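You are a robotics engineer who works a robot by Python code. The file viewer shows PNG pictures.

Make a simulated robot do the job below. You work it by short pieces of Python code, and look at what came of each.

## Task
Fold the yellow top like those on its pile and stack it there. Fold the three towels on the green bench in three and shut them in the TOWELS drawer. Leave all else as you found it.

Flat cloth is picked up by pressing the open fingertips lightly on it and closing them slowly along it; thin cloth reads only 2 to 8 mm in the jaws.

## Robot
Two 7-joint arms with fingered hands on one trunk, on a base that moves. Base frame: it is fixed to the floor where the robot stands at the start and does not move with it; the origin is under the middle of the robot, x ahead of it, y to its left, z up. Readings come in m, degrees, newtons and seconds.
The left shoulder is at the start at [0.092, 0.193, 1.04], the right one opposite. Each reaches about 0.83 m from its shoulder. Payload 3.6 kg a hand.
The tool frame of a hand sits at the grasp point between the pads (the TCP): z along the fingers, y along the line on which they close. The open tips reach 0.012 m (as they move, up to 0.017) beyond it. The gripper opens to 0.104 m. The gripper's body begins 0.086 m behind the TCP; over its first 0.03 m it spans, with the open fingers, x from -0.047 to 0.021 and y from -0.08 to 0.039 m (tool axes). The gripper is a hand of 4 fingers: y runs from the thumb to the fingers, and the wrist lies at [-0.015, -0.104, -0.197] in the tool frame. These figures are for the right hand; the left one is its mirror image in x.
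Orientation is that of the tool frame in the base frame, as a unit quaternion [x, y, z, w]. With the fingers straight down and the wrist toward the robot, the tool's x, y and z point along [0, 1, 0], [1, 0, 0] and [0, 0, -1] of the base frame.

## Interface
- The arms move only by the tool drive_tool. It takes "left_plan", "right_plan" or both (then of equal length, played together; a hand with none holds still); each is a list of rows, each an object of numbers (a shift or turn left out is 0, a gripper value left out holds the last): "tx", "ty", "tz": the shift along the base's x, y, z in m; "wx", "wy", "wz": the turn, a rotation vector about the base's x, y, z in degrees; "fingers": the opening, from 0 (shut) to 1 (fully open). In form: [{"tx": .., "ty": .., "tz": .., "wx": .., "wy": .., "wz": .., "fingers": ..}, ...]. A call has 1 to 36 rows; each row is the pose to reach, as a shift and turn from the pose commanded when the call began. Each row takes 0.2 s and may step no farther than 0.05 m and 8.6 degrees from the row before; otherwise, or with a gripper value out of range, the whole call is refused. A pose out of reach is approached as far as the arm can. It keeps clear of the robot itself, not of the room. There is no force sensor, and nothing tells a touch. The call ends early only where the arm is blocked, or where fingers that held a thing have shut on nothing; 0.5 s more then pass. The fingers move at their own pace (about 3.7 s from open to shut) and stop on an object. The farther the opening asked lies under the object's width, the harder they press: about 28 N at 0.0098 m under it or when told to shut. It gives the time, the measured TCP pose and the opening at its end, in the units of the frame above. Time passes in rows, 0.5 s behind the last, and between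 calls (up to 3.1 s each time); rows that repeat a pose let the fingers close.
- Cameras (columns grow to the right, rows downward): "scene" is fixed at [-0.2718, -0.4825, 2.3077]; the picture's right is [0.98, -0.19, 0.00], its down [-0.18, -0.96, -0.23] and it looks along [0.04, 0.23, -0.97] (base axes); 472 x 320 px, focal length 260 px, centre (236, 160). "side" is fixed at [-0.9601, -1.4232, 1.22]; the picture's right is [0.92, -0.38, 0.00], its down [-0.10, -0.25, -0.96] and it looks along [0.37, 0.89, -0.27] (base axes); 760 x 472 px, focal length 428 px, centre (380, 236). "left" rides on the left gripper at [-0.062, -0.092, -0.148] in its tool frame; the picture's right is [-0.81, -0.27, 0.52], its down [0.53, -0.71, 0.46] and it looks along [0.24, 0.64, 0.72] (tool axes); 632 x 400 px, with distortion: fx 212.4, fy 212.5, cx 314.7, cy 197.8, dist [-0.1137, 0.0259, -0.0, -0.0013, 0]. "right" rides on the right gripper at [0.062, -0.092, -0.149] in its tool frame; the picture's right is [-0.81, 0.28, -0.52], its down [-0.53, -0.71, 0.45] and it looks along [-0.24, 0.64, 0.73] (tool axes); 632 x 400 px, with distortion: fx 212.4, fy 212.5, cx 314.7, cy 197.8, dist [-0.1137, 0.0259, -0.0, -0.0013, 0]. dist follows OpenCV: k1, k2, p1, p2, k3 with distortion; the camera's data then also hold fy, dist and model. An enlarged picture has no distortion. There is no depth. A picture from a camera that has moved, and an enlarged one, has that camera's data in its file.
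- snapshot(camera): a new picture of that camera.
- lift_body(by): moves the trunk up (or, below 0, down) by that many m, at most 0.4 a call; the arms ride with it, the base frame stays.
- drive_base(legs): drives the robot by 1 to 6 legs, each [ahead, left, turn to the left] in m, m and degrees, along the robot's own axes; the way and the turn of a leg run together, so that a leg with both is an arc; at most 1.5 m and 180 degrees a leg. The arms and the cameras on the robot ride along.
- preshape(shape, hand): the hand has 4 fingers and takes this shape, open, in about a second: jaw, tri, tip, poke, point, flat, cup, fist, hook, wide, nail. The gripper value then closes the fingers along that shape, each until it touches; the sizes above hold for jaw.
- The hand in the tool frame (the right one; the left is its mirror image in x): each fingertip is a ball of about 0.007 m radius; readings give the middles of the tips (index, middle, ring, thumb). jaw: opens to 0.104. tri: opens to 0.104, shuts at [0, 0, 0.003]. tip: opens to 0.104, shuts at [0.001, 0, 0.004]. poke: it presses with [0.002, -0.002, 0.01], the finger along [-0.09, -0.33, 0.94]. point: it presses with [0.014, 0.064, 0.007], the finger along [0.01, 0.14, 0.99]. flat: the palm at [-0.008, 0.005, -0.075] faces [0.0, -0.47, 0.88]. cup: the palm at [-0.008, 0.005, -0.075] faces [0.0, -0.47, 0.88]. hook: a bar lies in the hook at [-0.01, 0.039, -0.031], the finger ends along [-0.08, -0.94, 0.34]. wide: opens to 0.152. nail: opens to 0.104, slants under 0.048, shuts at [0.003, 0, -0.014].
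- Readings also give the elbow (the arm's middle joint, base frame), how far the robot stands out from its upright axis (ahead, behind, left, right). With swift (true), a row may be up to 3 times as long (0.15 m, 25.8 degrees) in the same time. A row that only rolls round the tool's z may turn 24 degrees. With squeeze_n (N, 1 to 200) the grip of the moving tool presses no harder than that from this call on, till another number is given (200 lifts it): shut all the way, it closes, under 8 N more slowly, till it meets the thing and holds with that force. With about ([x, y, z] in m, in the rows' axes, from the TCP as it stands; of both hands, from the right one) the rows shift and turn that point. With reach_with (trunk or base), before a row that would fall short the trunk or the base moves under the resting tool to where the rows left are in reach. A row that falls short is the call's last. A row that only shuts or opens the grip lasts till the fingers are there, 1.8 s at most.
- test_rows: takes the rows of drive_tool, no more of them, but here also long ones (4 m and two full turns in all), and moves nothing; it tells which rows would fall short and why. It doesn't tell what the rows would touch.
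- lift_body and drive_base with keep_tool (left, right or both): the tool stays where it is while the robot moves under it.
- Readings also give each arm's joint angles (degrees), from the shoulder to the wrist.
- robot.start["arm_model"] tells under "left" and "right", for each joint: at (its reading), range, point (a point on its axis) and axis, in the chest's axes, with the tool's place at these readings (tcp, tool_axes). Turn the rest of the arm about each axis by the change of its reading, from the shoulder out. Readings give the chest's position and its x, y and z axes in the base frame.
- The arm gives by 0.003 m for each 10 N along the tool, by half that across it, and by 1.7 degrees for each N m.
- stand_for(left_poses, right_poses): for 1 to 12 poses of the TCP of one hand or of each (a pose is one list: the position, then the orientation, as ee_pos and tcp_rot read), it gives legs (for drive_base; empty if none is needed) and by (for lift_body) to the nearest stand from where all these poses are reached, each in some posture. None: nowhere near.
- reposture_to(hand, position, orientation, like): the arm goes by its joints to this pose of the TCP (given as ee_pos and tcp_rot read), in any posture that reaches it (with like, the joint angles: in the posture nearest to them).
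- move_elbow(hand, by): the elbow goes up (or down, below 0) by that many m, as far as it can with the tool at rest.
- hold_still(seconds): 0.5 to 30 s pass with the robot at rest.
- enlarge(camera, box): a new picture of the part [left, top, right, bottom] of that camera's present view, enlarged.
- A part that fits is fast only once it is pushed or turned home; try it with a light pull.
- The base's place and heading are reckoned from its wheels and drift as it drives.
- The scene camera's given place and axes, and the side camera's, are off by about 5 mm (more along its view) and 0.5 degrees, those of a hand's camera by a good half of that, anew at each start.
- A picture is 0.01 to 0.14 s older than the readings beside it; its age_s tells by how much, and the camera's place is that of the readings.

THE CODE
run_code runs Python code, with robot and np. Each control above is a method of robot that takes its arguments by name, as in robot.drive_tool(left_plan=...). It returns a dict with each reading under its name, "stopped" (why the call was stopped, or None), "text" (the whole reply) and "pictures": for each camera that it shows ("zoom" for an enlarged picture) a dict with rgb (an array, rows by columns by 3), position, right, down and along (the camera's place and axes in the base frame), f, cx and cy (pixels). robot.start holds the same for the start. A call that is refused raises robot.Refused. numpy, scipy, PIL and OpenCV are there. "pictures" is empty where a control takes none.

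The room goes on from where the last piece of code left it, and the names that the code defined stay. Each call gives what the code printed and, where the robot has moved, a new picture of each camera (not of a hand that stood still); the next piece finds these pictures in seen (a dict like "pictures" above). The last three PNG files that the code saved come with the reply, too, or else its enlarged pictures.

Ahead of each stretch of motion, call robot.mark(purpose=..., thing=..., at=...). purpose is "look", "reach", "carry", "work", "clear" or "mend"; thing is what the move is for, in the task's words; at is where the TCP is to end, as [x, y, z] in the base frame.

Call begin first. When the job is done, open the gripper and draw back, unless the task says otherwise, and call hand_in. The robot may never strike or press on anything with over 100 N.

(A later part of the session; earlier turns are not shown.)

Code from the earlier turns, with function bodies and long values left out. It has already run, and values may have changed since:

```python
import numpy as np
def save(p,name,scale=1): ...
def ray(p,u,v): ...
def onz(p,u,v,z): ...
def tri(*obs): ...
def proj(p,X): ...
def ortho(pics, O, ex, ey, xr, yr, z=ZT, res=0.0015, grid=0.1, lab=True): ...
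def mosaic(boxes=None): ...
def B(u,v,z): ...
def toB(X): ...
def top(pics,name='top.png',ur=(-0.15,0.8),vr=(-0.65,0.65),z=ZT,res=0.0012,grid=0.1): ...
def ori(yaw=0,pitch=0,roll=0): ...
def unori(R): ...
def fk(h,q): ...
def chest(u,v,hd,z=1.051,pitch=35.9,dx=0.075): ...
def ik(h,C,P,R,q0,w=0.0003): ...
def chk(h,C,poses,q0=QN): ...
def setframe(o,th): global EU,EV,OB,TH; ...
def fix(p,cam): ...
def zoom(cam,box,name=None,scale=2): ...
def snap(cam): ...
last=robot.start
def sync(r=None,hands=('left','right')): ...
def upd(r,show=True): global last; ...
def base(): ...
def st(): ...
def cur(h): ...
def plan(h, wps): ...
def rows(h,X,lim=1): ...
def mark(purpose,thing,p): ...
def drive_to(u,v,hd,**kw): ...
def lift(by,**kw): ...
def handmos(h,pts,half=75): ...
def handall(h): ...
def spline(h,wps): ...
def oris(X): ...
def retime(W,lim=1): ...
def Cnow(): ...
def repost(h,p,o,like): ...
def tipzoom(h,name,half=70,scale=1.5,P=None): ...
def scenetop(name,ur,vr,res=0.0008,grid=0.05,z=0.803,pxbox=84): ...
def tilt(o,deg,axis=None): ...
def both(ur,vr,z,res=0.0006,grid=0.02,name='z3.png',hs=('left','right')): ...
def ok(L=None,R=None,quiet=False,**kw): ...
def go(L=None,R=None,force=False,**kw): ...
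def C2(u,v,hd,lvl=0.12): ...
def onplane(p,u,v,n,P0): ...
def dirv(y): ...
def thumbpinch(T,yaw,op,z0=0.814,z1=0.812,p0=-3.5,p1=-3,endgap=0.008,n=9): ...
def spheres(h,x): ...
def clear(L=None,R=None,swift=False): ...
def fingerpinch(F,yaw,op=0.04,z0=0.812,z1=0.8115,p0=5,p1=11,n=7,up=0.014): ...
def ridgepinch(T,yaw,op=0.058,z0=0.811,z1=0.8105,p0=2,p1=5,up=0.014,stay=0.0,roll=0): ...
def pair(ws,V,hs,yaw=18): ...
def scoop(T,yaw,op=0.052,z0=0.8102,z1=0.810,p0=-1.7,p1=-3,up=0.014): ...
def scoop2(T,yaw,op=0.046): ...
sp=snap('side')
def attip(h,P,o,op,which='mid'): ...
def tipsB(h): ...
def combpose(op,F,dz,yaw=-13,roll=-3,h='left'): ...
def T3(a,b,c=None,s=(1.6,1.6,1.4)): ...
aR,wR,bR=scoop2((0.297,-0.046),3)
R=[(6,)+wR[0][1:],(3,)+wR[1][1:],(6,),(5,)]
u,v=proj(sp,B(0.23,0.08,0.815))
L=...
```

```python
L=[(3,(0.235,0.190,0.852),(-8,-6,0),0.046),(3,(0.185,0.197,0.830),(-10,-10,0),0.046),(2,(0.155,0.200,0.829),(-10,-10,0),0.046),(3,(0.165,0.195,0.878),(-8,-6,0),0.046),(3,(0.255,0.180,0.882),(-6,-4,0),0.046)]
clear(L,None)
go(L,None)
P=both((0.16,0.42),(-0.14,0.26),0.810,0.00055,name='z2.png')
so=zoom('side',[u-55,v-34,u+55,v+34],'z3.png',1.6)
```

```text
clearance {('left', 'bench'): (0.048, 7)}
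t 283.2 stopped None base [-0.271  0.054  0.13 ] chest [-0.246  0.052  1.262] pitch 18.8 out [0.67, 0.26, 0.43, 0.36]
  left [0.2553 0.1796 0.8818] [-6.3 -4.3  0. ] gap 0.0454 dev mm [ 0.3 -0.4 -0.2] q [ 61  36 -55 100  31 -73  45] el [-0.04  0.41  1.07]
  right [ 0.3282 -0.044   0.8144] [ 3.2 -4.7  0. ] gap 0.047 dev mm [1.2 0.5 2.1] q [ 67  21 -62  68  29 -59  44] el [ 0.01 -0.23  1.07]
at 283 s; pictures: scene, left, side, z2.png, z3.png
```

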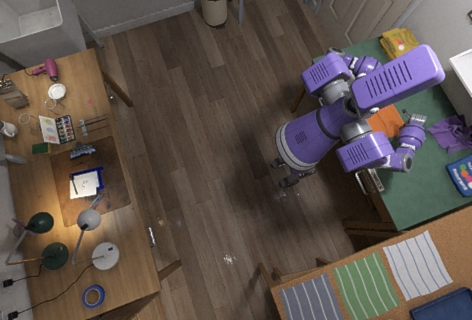

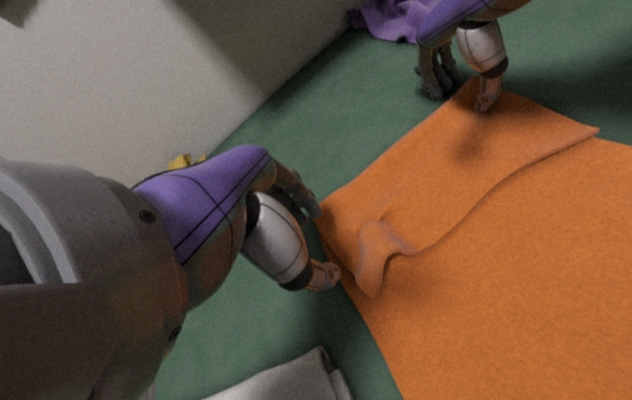

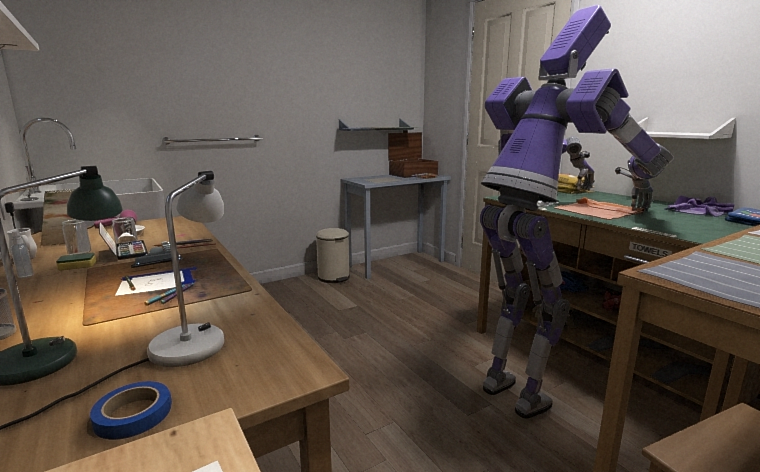

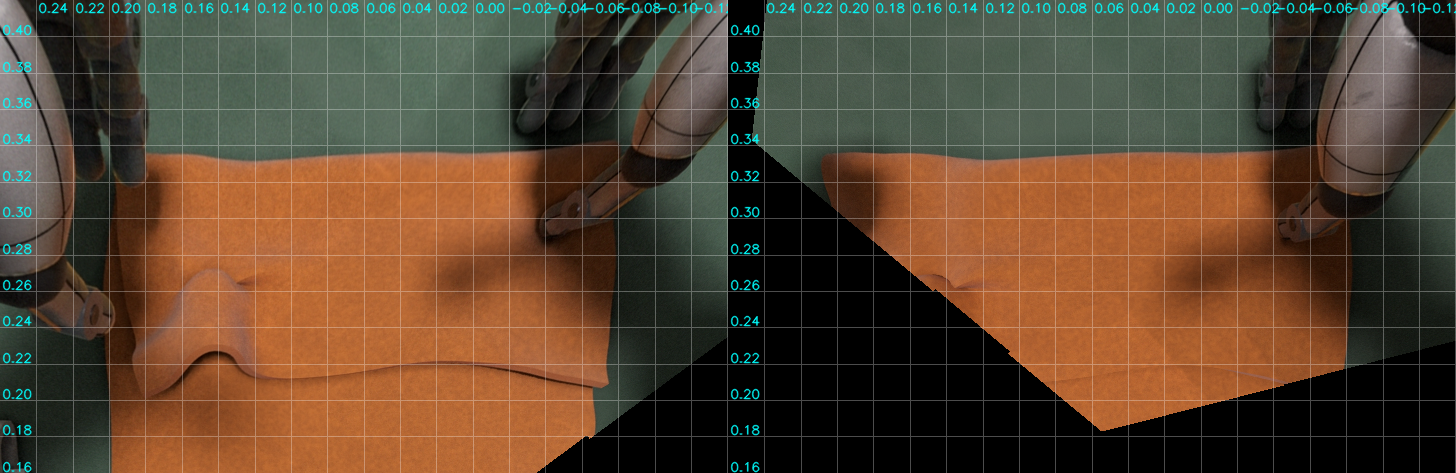

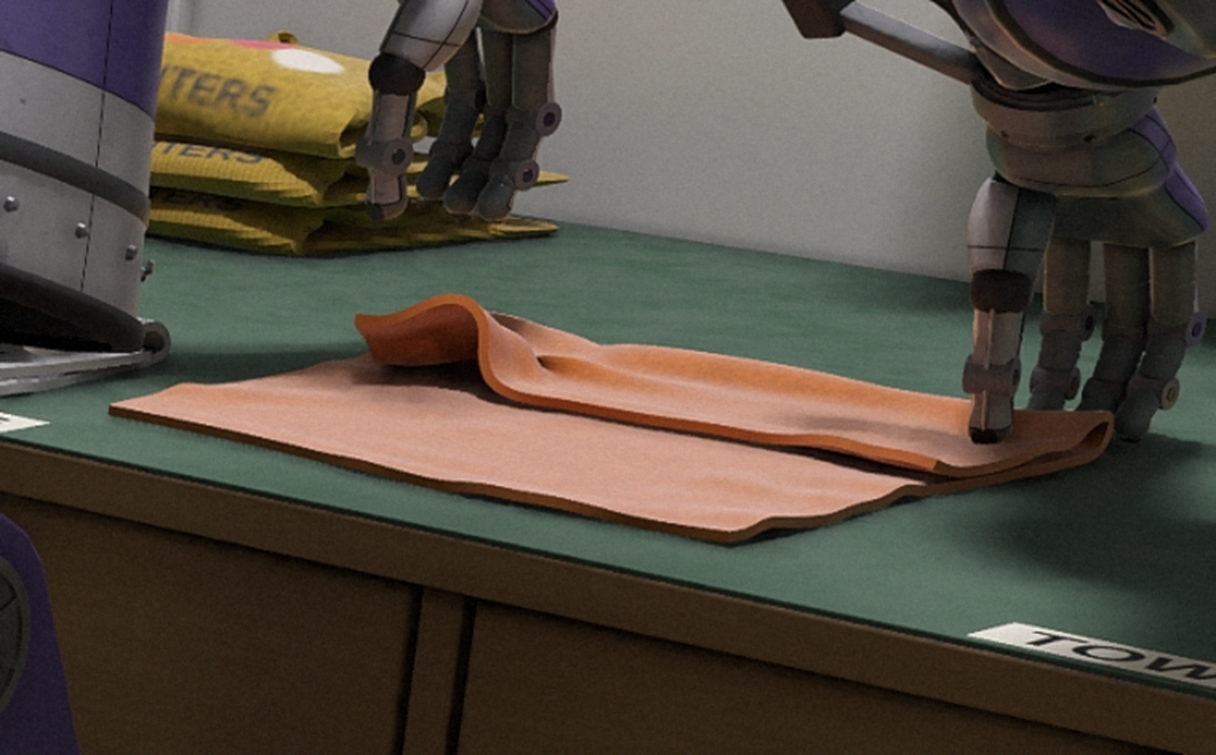

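```python
oa=tipzoom('left','z1.png',half=34,scale=1.8,P=(0.255,0.14,0.815))
p=snap('right');print(proj(p,B(0.265,0.135,0.812)))
ob=zoom('right',[0,110,108,178],'z2.png',1.8)
u,v=proj(sp,B(0.25,0.14,0.82));so=zoom('side',[u-24,v-15,u+24,v+15],'z3.png',1.4)
```

```text
[ 26.8915 160.7344]
at 283 s; pictures: z1.png, z2.png, z3.png
```

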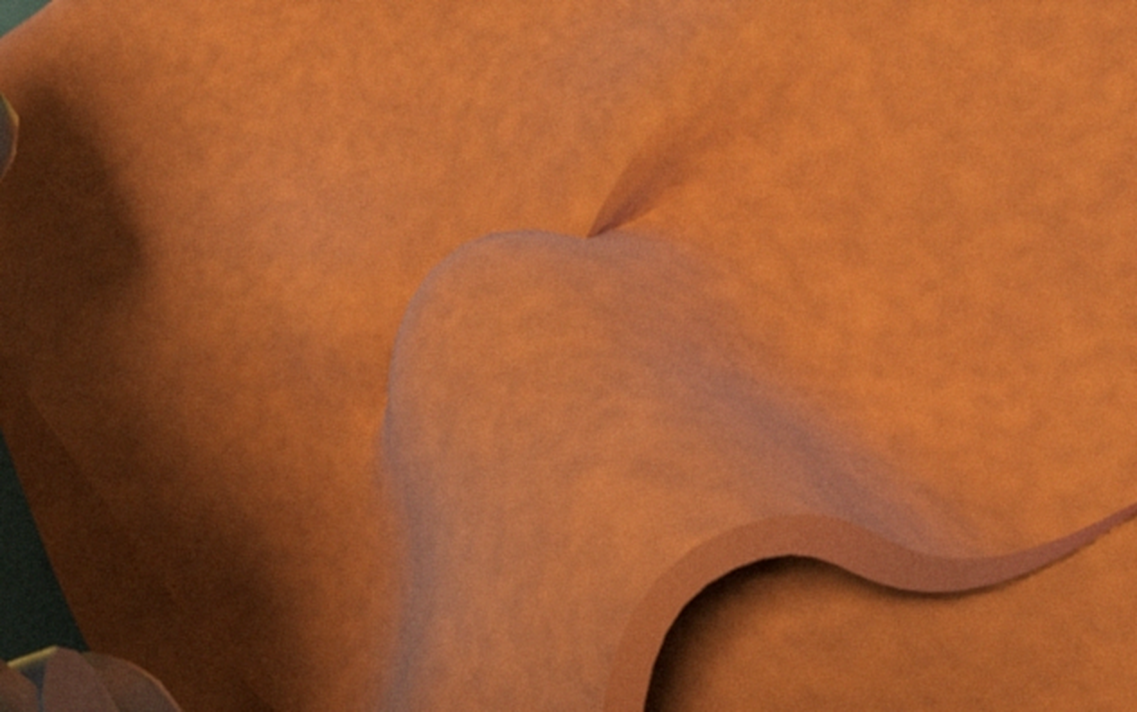

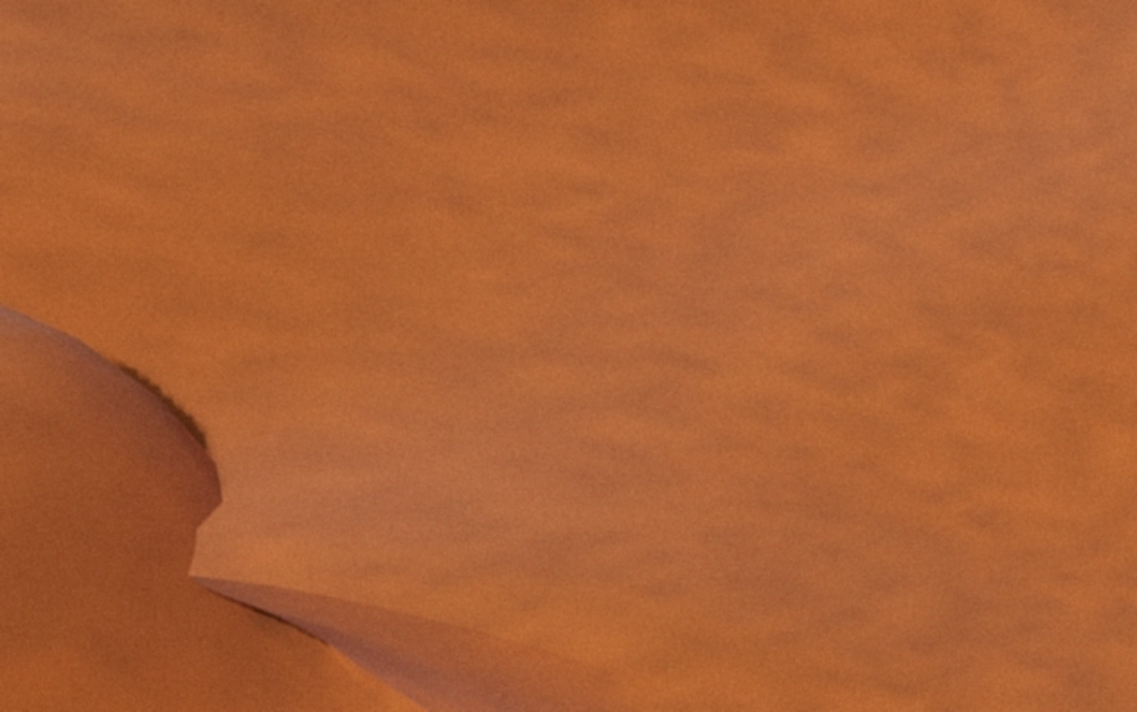

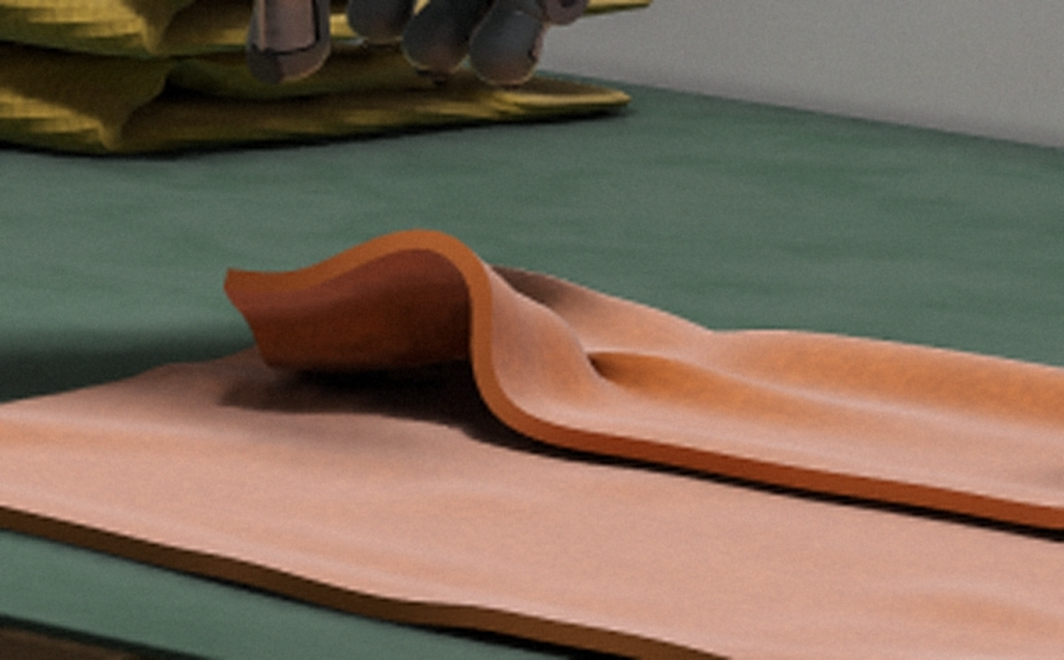

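```python
F=(0.290,0.149,0.8122)
cp=lambda opn,F,dz=-0.0005: combpose(opn,F,dz,yaw=-2,roll=-1)+(opn,)
L=[(3,)+cp(0.030,(0.290,0.152,0.852)),(3,)+cp(0.030,F),(1,),(3,)+cp(0.044,F),(3,)+cp(0.058,F)]
print(np.round([w[1]+w[2] for w in L if len(w)>1],3))
R=[(13,)]
clear(L,R)
go(L,None);print(tipsB('left').round(4))
oa=tipzoom('left','z1.png',half=60,scale=1.6,P=(0.255,0.14,0.815))
ob=zoom('right',[0,70,190,190],'z2.png',1.6)
so=zoom('side',[u-40,v-25,u+40,v+25],'z3.png',1.4)
```

```text
[[ 0.268  0.142  0.855 -2.     1.91  -1.   ]
 [ 0.268  0.139  0.816 -2.     1.91  -1.   ]
 [ 0.261  0.139  0.816 -2.     1.457 -1.   ]
 [ 0.254  0.139  0.816 -2.     1.177 -1.   ]]
clearance {('left', 'bench'): (0.042, 8), ('right', 'bench'): (0.035, 0)}
t 286.3 stopped None base [-0.271  0.054  0.13 ] chest [-0.246  0.052  1.262] pitch 18.7 out [0.67, 0.26, 0.4, 0.36]
  left [0.2545 0.1385 0.8168] [-2.3  1.4 -0.9] gap 0.0635 dev mm [ 0.9 -0.8  1.1] q [ 54  29 -59  93  14 -65  56] el [-0.05  0.37  1.03]
  right [ 0.328  -0.0438  0.8146] [ 3.2 -4.6  0.1] gap 0.0467 dev mm [1.  0.6 2.3] q [ 67  21 -62  68  29 -59  44] el [ 0.01 -0.23  1.07]
[[0.2928 0.1315 0.814 ]
 [0.2958 0.1487 0.8149]
 [0.2901 0.1654 0.8171]
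 [0.2153 0.1386 0.8138]]
at 287 s; pictures: scene, left, side, z1.png, z2.png, z3.png
```

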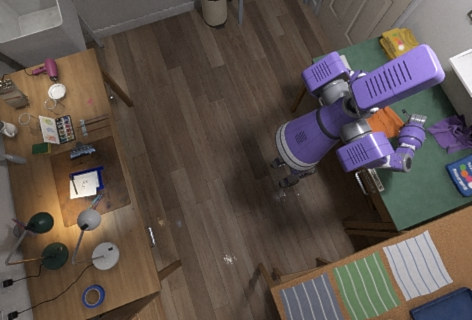

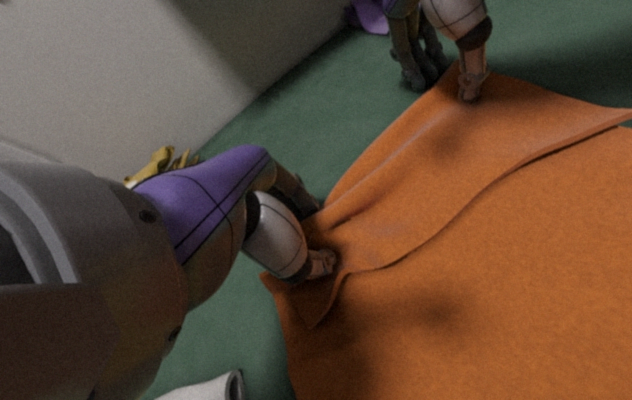

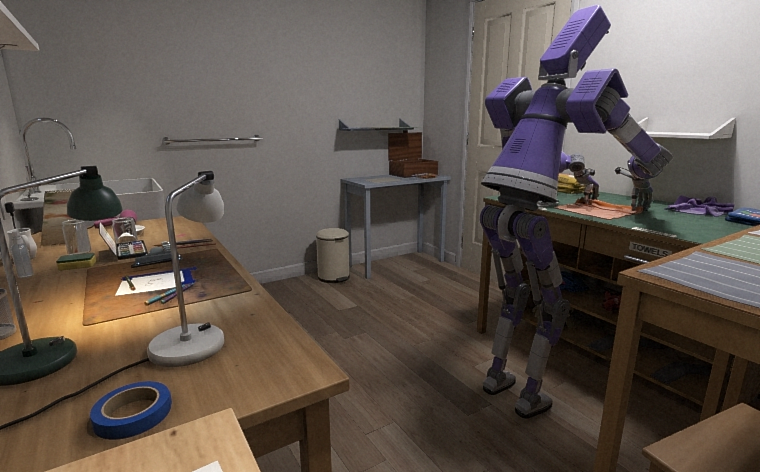

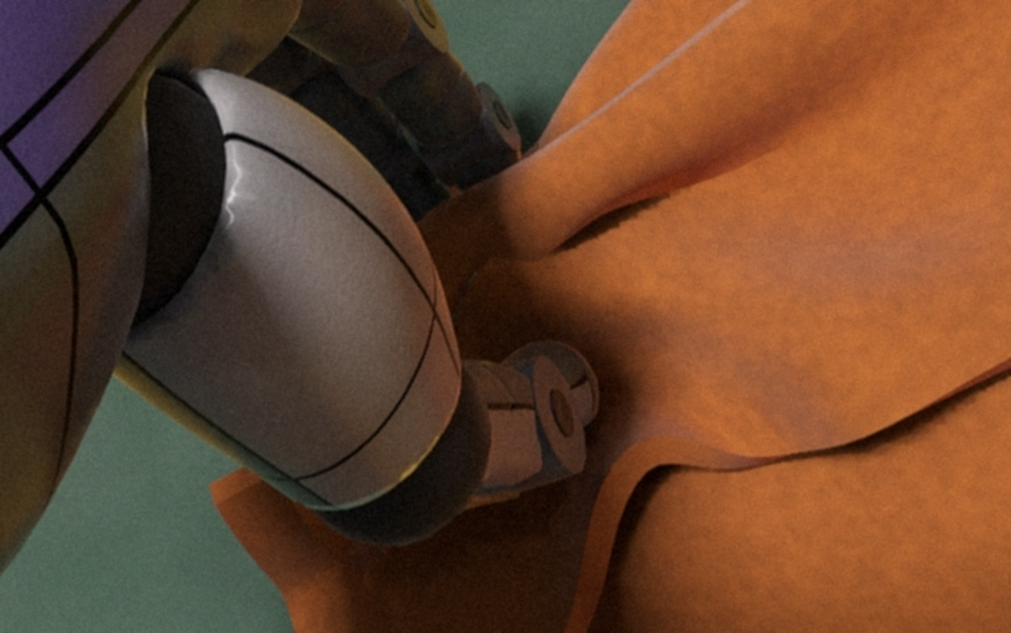

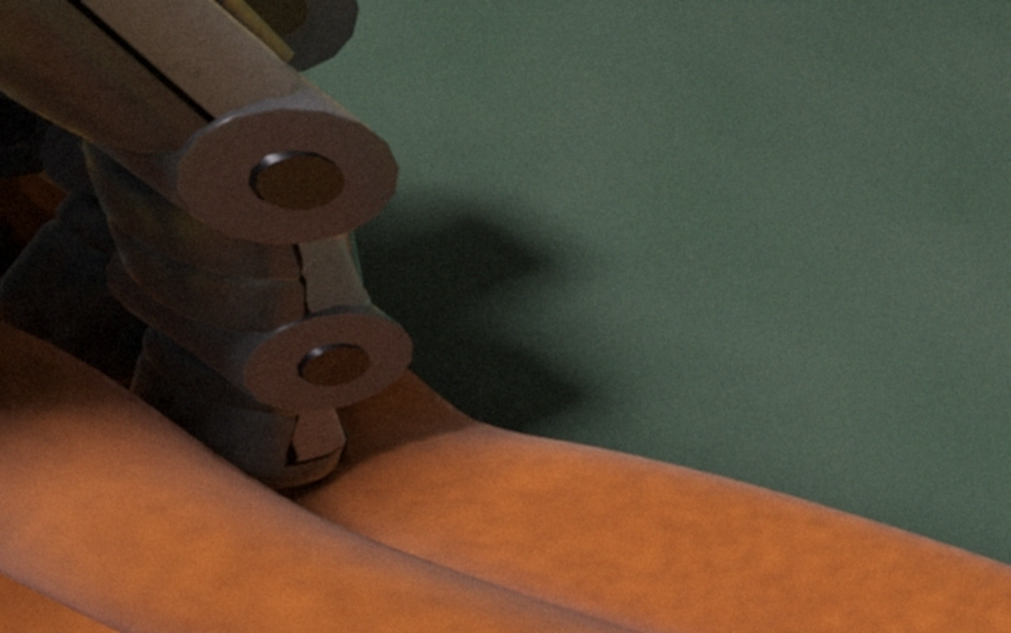

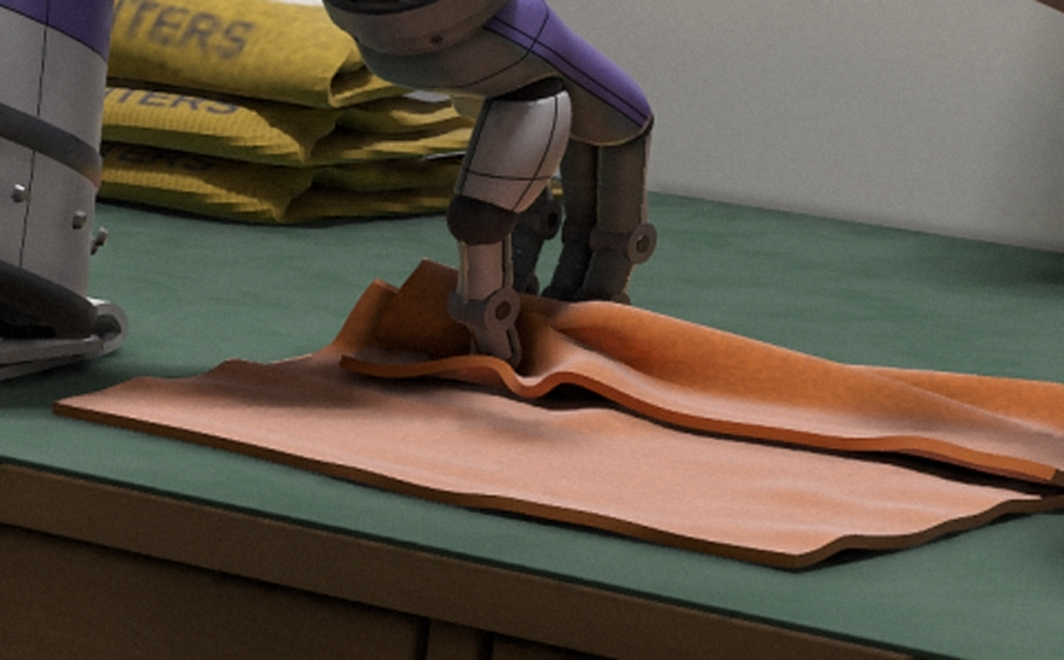

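```python
o5=(-2,-14,-1)
L=[(2,attip('left',(0.293,0.149,0.8125),(-2,-9,-1),0.058),(-2,-9,-1),0.058),(4,attip('left',(0.326,0.149,0.8125),o5,0.054),o5,0.054),(2,attip('left',(0.328,0.152,0.838),o5,0.05),o5,0.05),(3,(0.305,0.172,0.866),(-4,-6,0),0.046)]
go(L,None);print(tipsB('left').round(4))
P=both((0.16,0.42),(-0.14,0.26),0.810,0.00055,name='z2.png')
u,v=proj(sp,B(0.23,0.08,0.815));so=zoom('side',[u-55,v-34,u+55,v+34],'z3.png',1.6)
```

```text
t 290.2 stopped None base [-0.271  0.054  0.13 ] chest [-0.246  0.052  1.262] pitch 18.8 out [0.67, 0.26, 0.4, 0.36]
  left [0.305  0.172  0.8663] [-4.1 -6.2  0.3] gap 0.0467 dev mm [0.  0.  0.3] q [ 66  28 -56  83  32 -70  41] el [-0.01  0.37  1.07]
  right [ 0.3283 -0.0442  0.8149] [ 3.2 -4.6  0.1] gap 0.0456 dev mm [1.4 0.2 2.6] q [ 67  21 -62  68  29 -59  44] el [ 0.01 -0.23  1.07]
[[0.3334 0.1637 0.8603]
 [0.3351 0.1817 0.8596]
 [0.3376 0.1978 0.8634]
 [0.2739 0.1735 0.8665]]
at 290 s; pictures: scene, left, side, z2.png, z3.png
```

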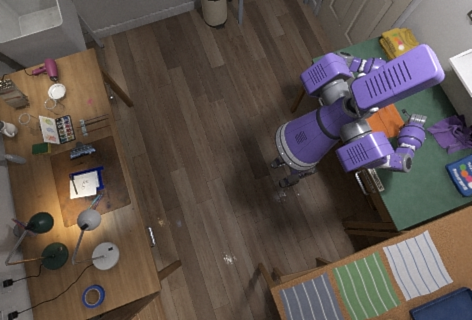

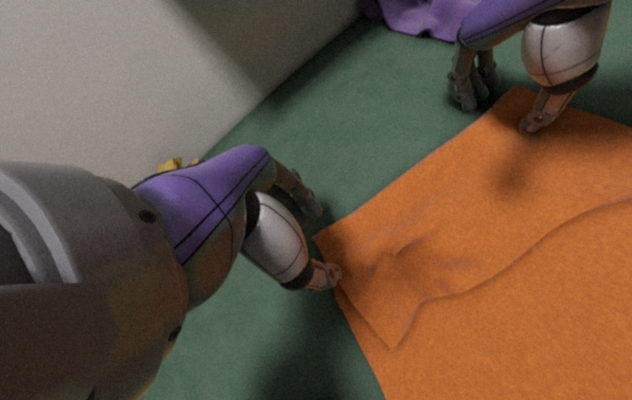

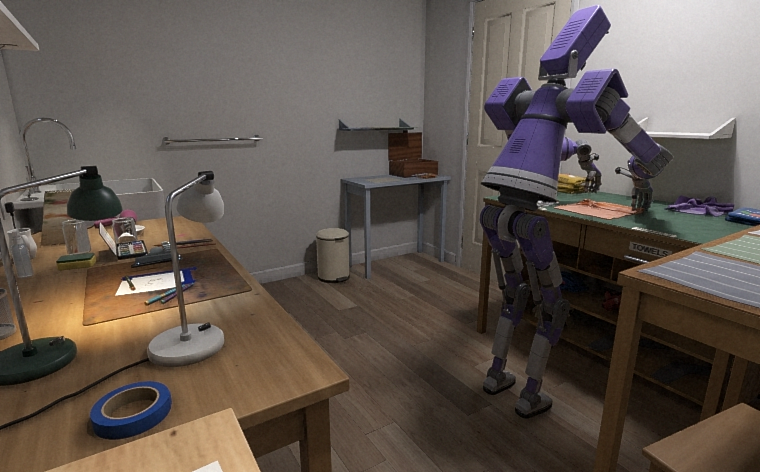

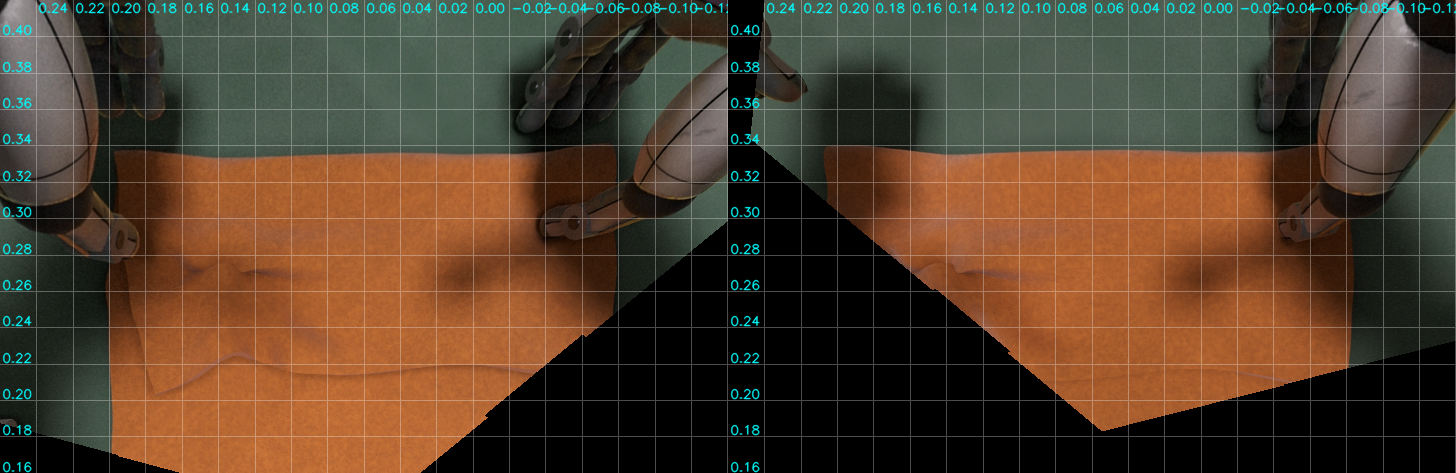

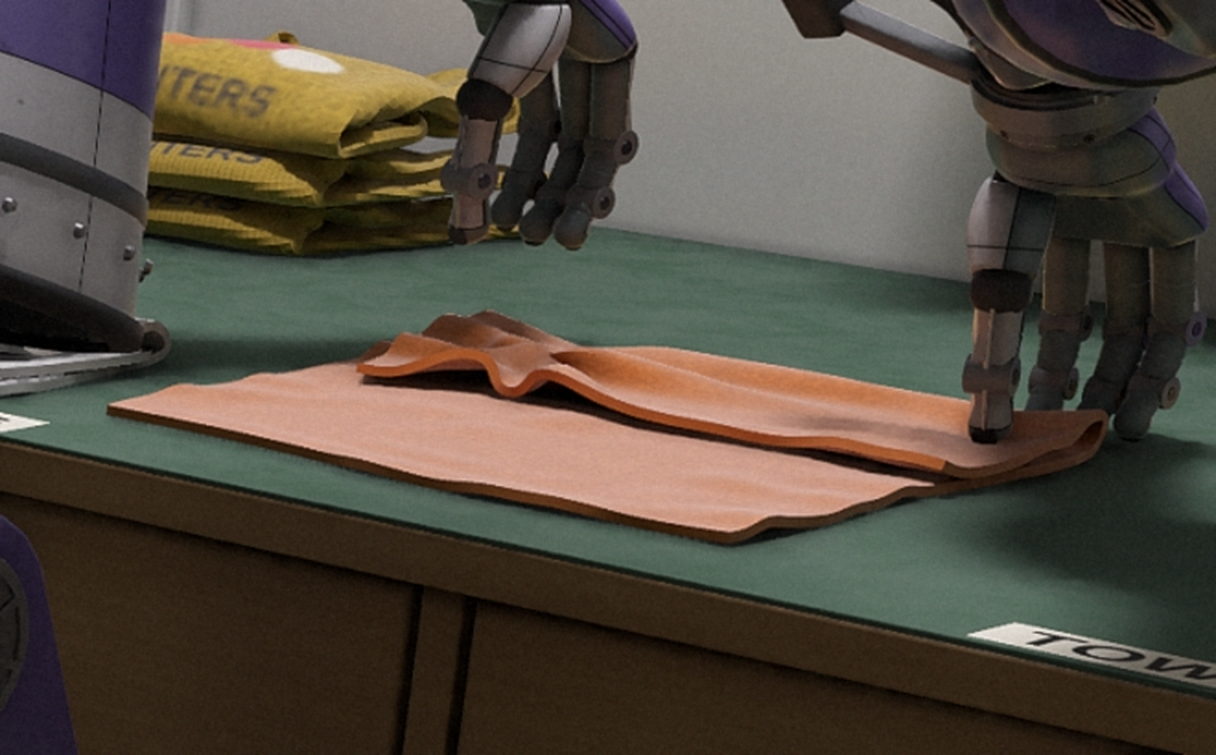

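```python
mark('reach','orange towel',(0.31,0.065,0.812))
aL,wL,bL=scoop2((0.297,0.175),-3)
wR2=[(3,),(2,)]+wR[2:]
clear(wL,wR2)
go(wL,wR2,squeeze_n=20)
print(last['left_fingertips'],last['right_fingertips'])
assert last['left_finger_gap']>0.006 and last['right_finger_gap']>0.006
V=0.0645;hs=0.111
mark('work','orange towel',(0.29,V,0.895))
L,R=pair([(3,0.303,0.85,0),(3,0.290,0.897,12)],V,hs,3)
go(L,R)
print(last['left_fingertips'],last['right_fingertips'])
so=zoom('side',[u-65,v-50,u+65,v+31],'z3.png',1.6)
```

```text
clearance {('left', 'bench'): (0.034, 17), ('right', 'bench'): (0.034, 17), 'hands': (0.048, 4)}
t 294.3 stopped None base [-0.271  0.054  0.13 ] chest [-0.246  0.052  1.262] pitch 18.8 out [0.64, 0.26, 0.38, 0.37]
  left [0.3082 0.1748 0.8139] [-3.3 -5.8  0.1] gap 0.0122 dev mm [1.3 0.3 2.4] q [ 63  25 -58  75  29 -62  41] el [-0.01  0.36  1.06]
  right [ 0.3082 -0.0447  0.8138] [ 3.2 -5.4  0.2] gap 0.0089 dev mm [1.2 0.8 2.3] q [ 65  24 -62  74  29 -62  46] el [-0.   -0.24  1.06]
[[-0.0069, 0.0138, 0.004], [0.0124, 0.0127, 0.0048], [0.0277, 0.0077, 0.0004], [-0.0018, -0.0049, 0.0004]] [[0.0048, 0.0124, 0.0037], [-0.0123, 0.0104, 0.0029], [-0.0275, 0.006, -0.0004], [0.0007, -0.0046, 0.0003]]
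t 296.2 stopped None base [-0.271  0.054  0.13 ] chest [-0.246  0.052  1.262] pitch 18.8 out [0.61, 0.26, 0.43, 0.42]
  left [0.2898 0.1758 0.8971] [-3.2 12.2  0.7] gap 0.0081 dev mm [-0.2  0.3  0.1] q [ 57  36 -56 103  12 -65  55] el [-0.05  0.41  1.06]
  right [ 0.2898 -0.0461  0.8977] [ 3.  11.9 -0.6] gap 0.0038 dev mm [-0.2  0.4  0.7] q [ 60  33 -60 102  11 -67  59] el [-0.03 -0.29  1.06]
[[-0.0065, 0.0144, 0.0051], [0.0108, 0.0137, 0.0053], [0.0274, 0.0054, 0.0011], [-0.0037, -0.004, 0.0005]] [[0.0061, 0.0121, 0.0042], [-0.011, 0.0088, 0.0038], [-0.0289, 0.0033, 0.0003], [0.0007, -0.0046, 0.0003]]
at 296 s; pictures: scene, right, left, side, z3.png
```

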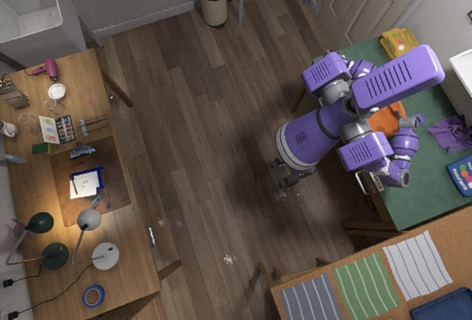

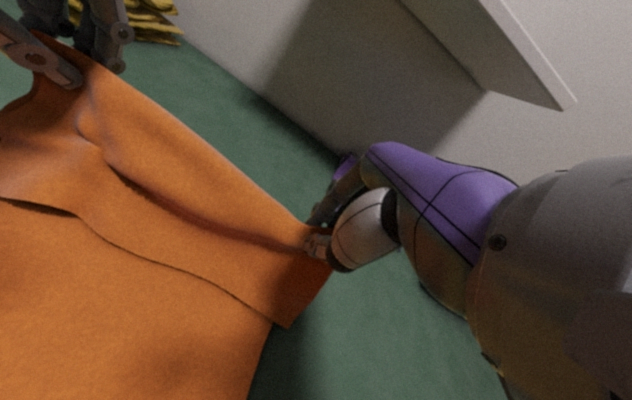

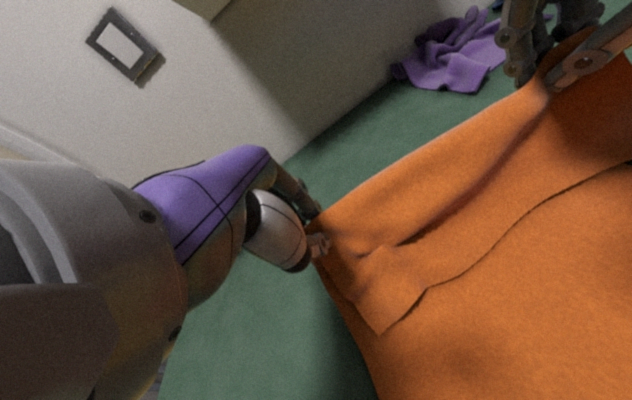

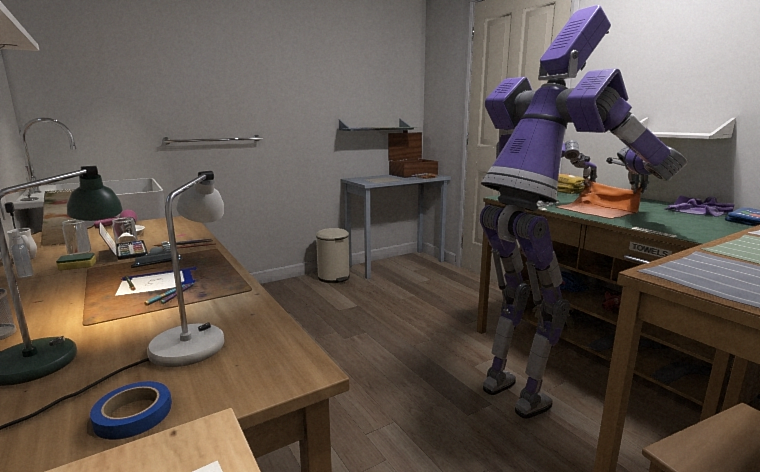

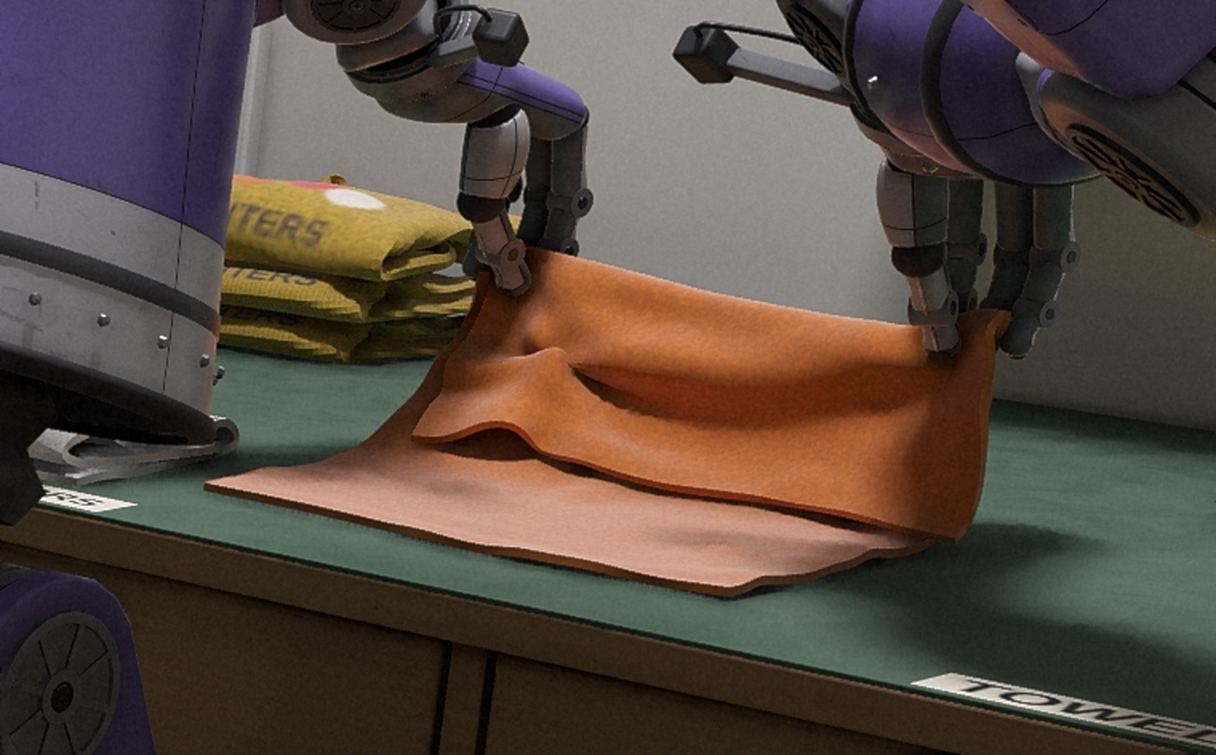

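```python
def sidept(x,y,z=0.8043,s=1.6): return (toB(onz(so,x/s,y/s,z))+np.array([0.011,0.003,0])).round(4)
for n,(x,y),z in[('nearL',(206,483),0.8043),('nearR',(722,588),0.8043),('mid',(480,545),0.8043),('outd',(135,504),0.8015),('towFL',(948,673),0.8015)]:
    print(n,sidept(x,y,z))
tipzoom('left','z1.png',half=55,scale=1.3);tipzoom('right','z2.png',half=55,scale=1.3)
```

```text
nearL [0.0979 0.2104 0.8043]
nearR [ 0.0954 -0.0603  0.8043]
mid [0.0841 0.0508 0.8043]
outd [0.0356 0.2051 0.8015]
towFL [ 0.0378 -0.1916  0.8015]
at 296 s; pictures: z1.png, z2.png
```

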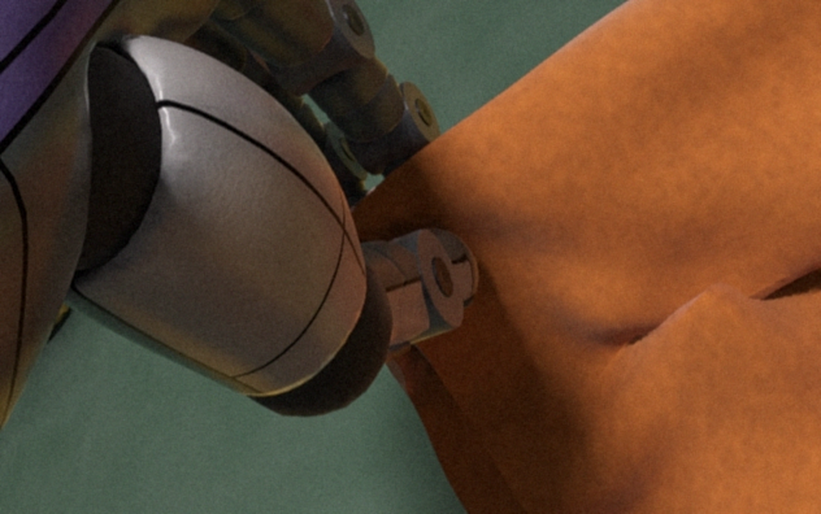

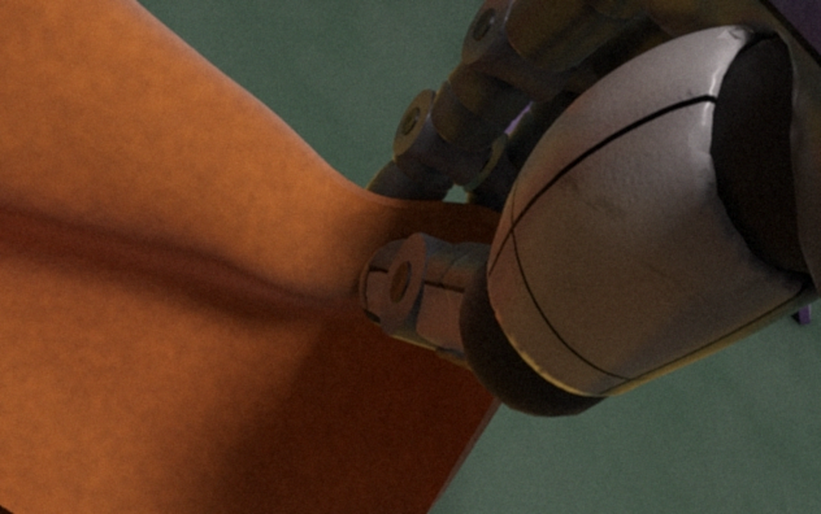

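```python
mark('work','orange towel',(0.113,0.072,0.832))
L1,R1=pair([(2,0.262,0.907,21)],0.068,hs,3);L2,R2=pair([(3,0.19,0.889,34),(4,0.114,0.833,42)],0.072,hs,3)
L=L1+L2;R=R1+R2
clear(L,R)
go(L,R)
print(last['left_fingertips'],last['right_fingertips'])
so=zoom('side',[u-75,v-40,u+55,v+41],'z3.png',1.6)
tipzoom('left','z1.png',half=75,scale=1.4);tipzoom('right','z2.png',half=75,scale=1.4)
```

```text
clearance {('left', 'bench'): (0.026, 8), ('right', 'bench'): (0.026, 8)}
t 299.2 stopped None base [-0.271  0.054  0.13 ] chest [-0.246  0.052  1.262] pitch 18.7 out [0.41, 0.26, 0.46, 0.44]
  left [0.1141 0.1828 0.8329] [-4.2 41.6  3. ] gap 0.007 dev mm [ 0.1 -0.2 -0.1] q [ 16  44 -61 115 -67 -60  99] el [-0.22  0.44  1.01]
  right [ 0.1145 -0.0389  0.8332] [ 3.9 42.1 -2.6] gap 0.0038 dev mm [0.5 0.1 0.2] q [ 25  40 -72 113 -65 -69  98] el [-0.19 -0.32  1.  ]
[[-0.0085, 0.0135, 0.0059], [0.0108, 0.0137, 0.0053], [0.0279, 0.0049, 0.0005], [-0.0032, -0.0031, 0.0006]] [[0.0061, 0.0121, 0.0042], [-0.011, 0.0088, 0.0038], [-0.0281, 0.0033, 0.0014], [0.001, -0.0042, 0.0008]]
at 299 s; pictures: scene, right, left, side, z3.png, z1.png, z2.png
```

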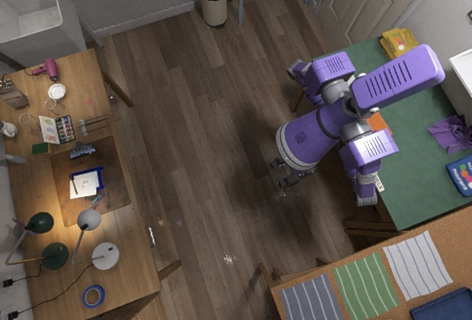

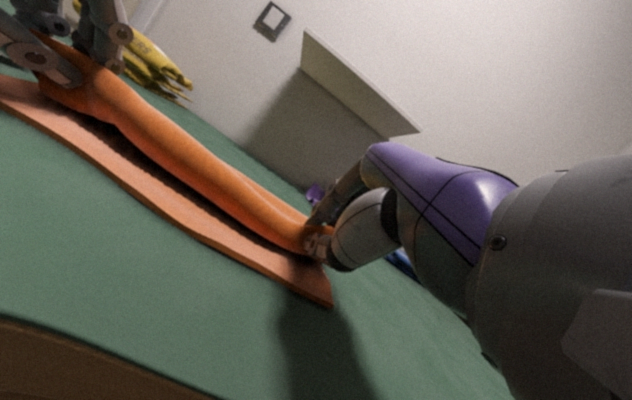

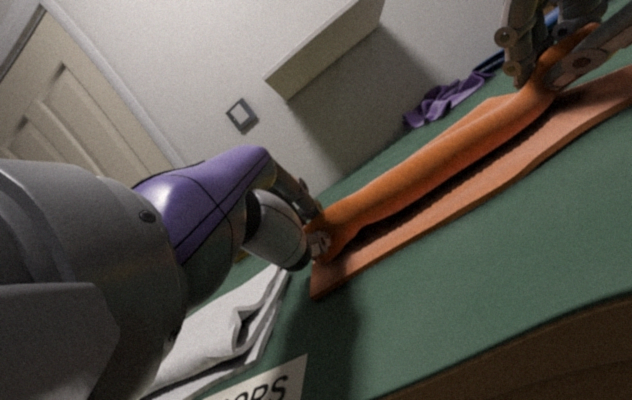

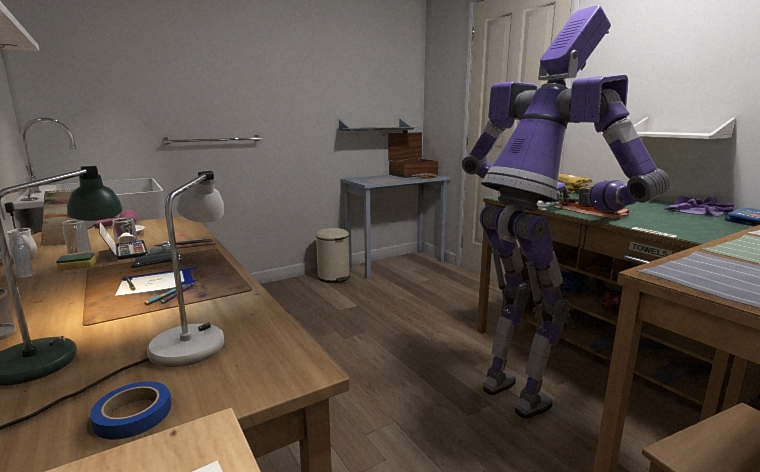

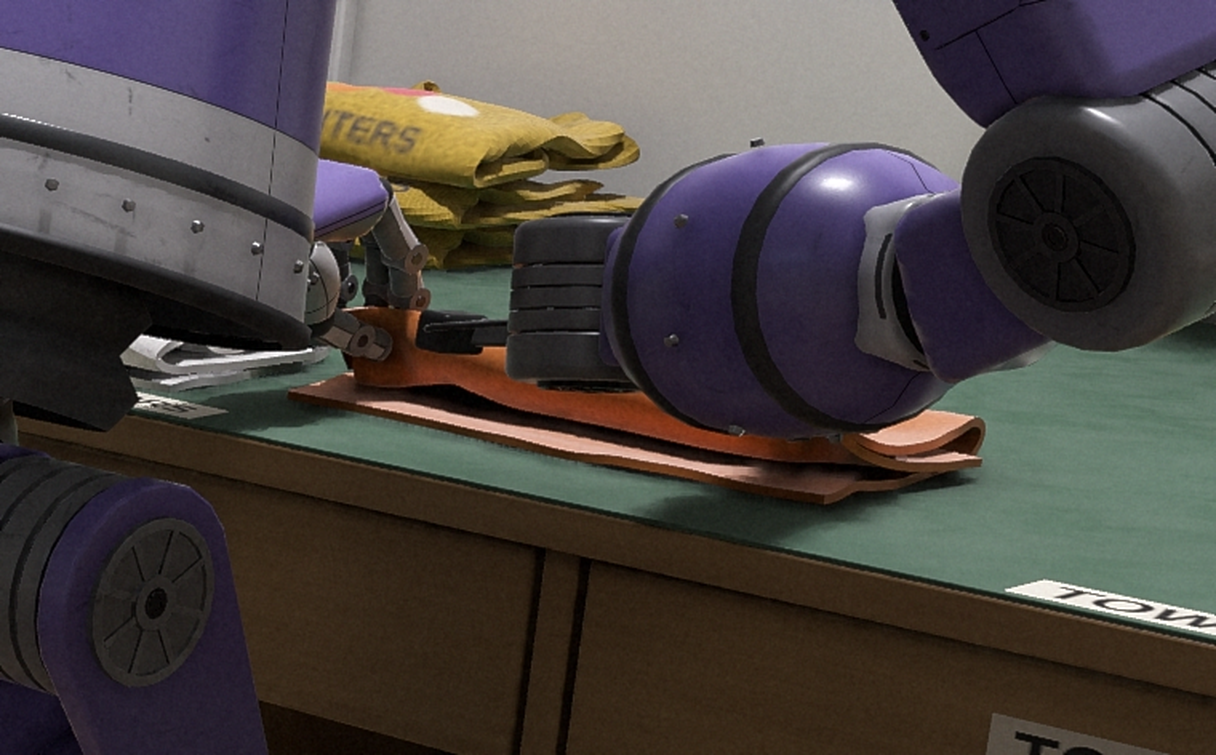

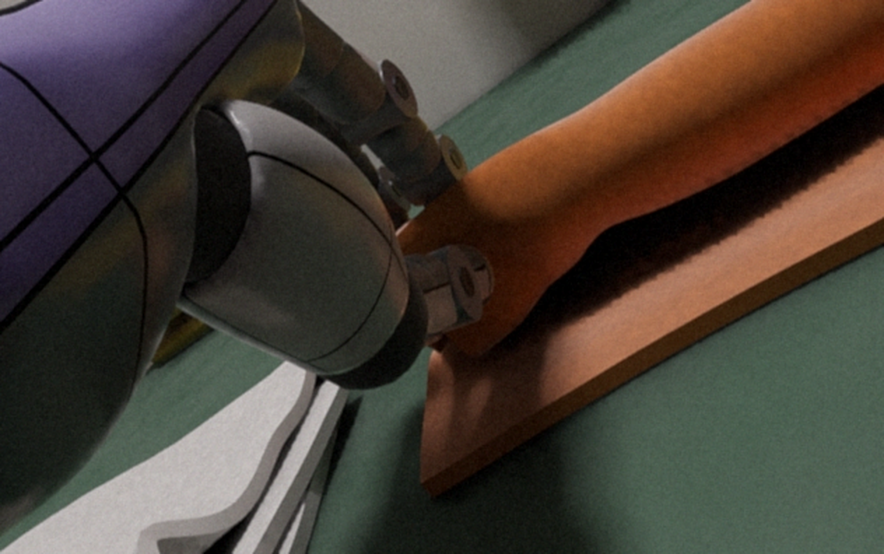

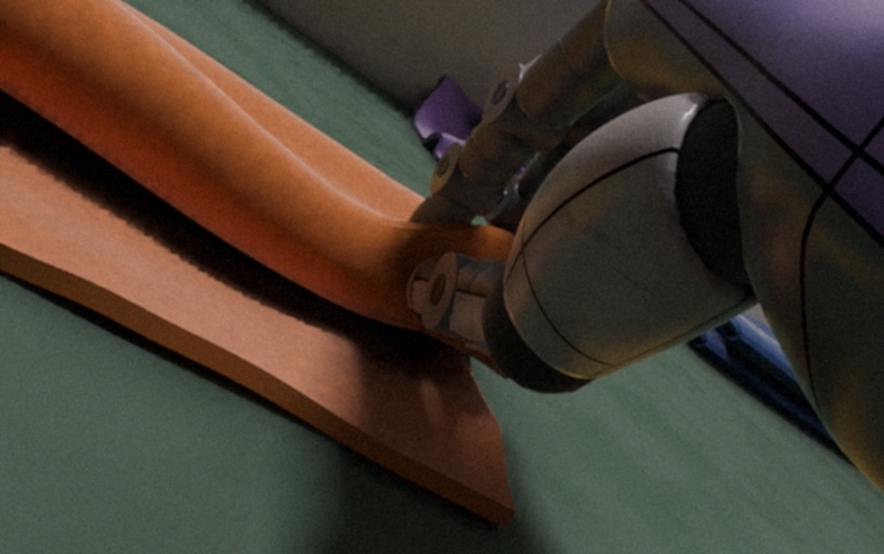

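```python
mark('clear','orange towel',(0.09,0.072,0.92))
L,R=pair([(3,0.104,0.835,40,0.018),(3,0.062,0.836,31,0.024),(3,0.058,0.885,18,0.024),(3,0.12,0.925,6,0.012)],0.072,hs,3)
clear(L,R)
go(L,R)
so=zoom('side',[u-75,v-40,u+55,v+41],'z3.png',1.6)
P=both((0.04,0.32),(-0.14,0.28),0.818,0.00055,name='z2.png')
Ps=scenetop('z1.png',(0.3,0.72),(-0.45,0.05),res=0.0006,grid=0.02)
```

```text
clearance {('left', 'bench'): (0.027, 0), ('right', 'bench'): (0.027, 0)}
t 302.2 stopped None base [-0.271  0.054  0.13 ] chest [-0.246  0.052  1.262] pitch 18.8 out [0.44, 0.26, 0.48, 0.44]
  left [0.1198 0.1832 0.9254] [-3.   6.   0.3] gap 0.0119 dev mm [-0.2  0.2  0.4] q [ 38  46 -48 138   9 -87  59] el [-0.13  0.45  1.04]
  right [ 0.1204 -0.039   0.9258] [ 3.   6.1 -0.3] gap 0.0127 dev mm [0.4 0.  0.8] q [ 44  39 -55 136   6 -92  62] el [-0.1  -0.32  1.03]
at 302 s; pictures: scene, right, left, side, z3.png, z2.png, z1.png
```

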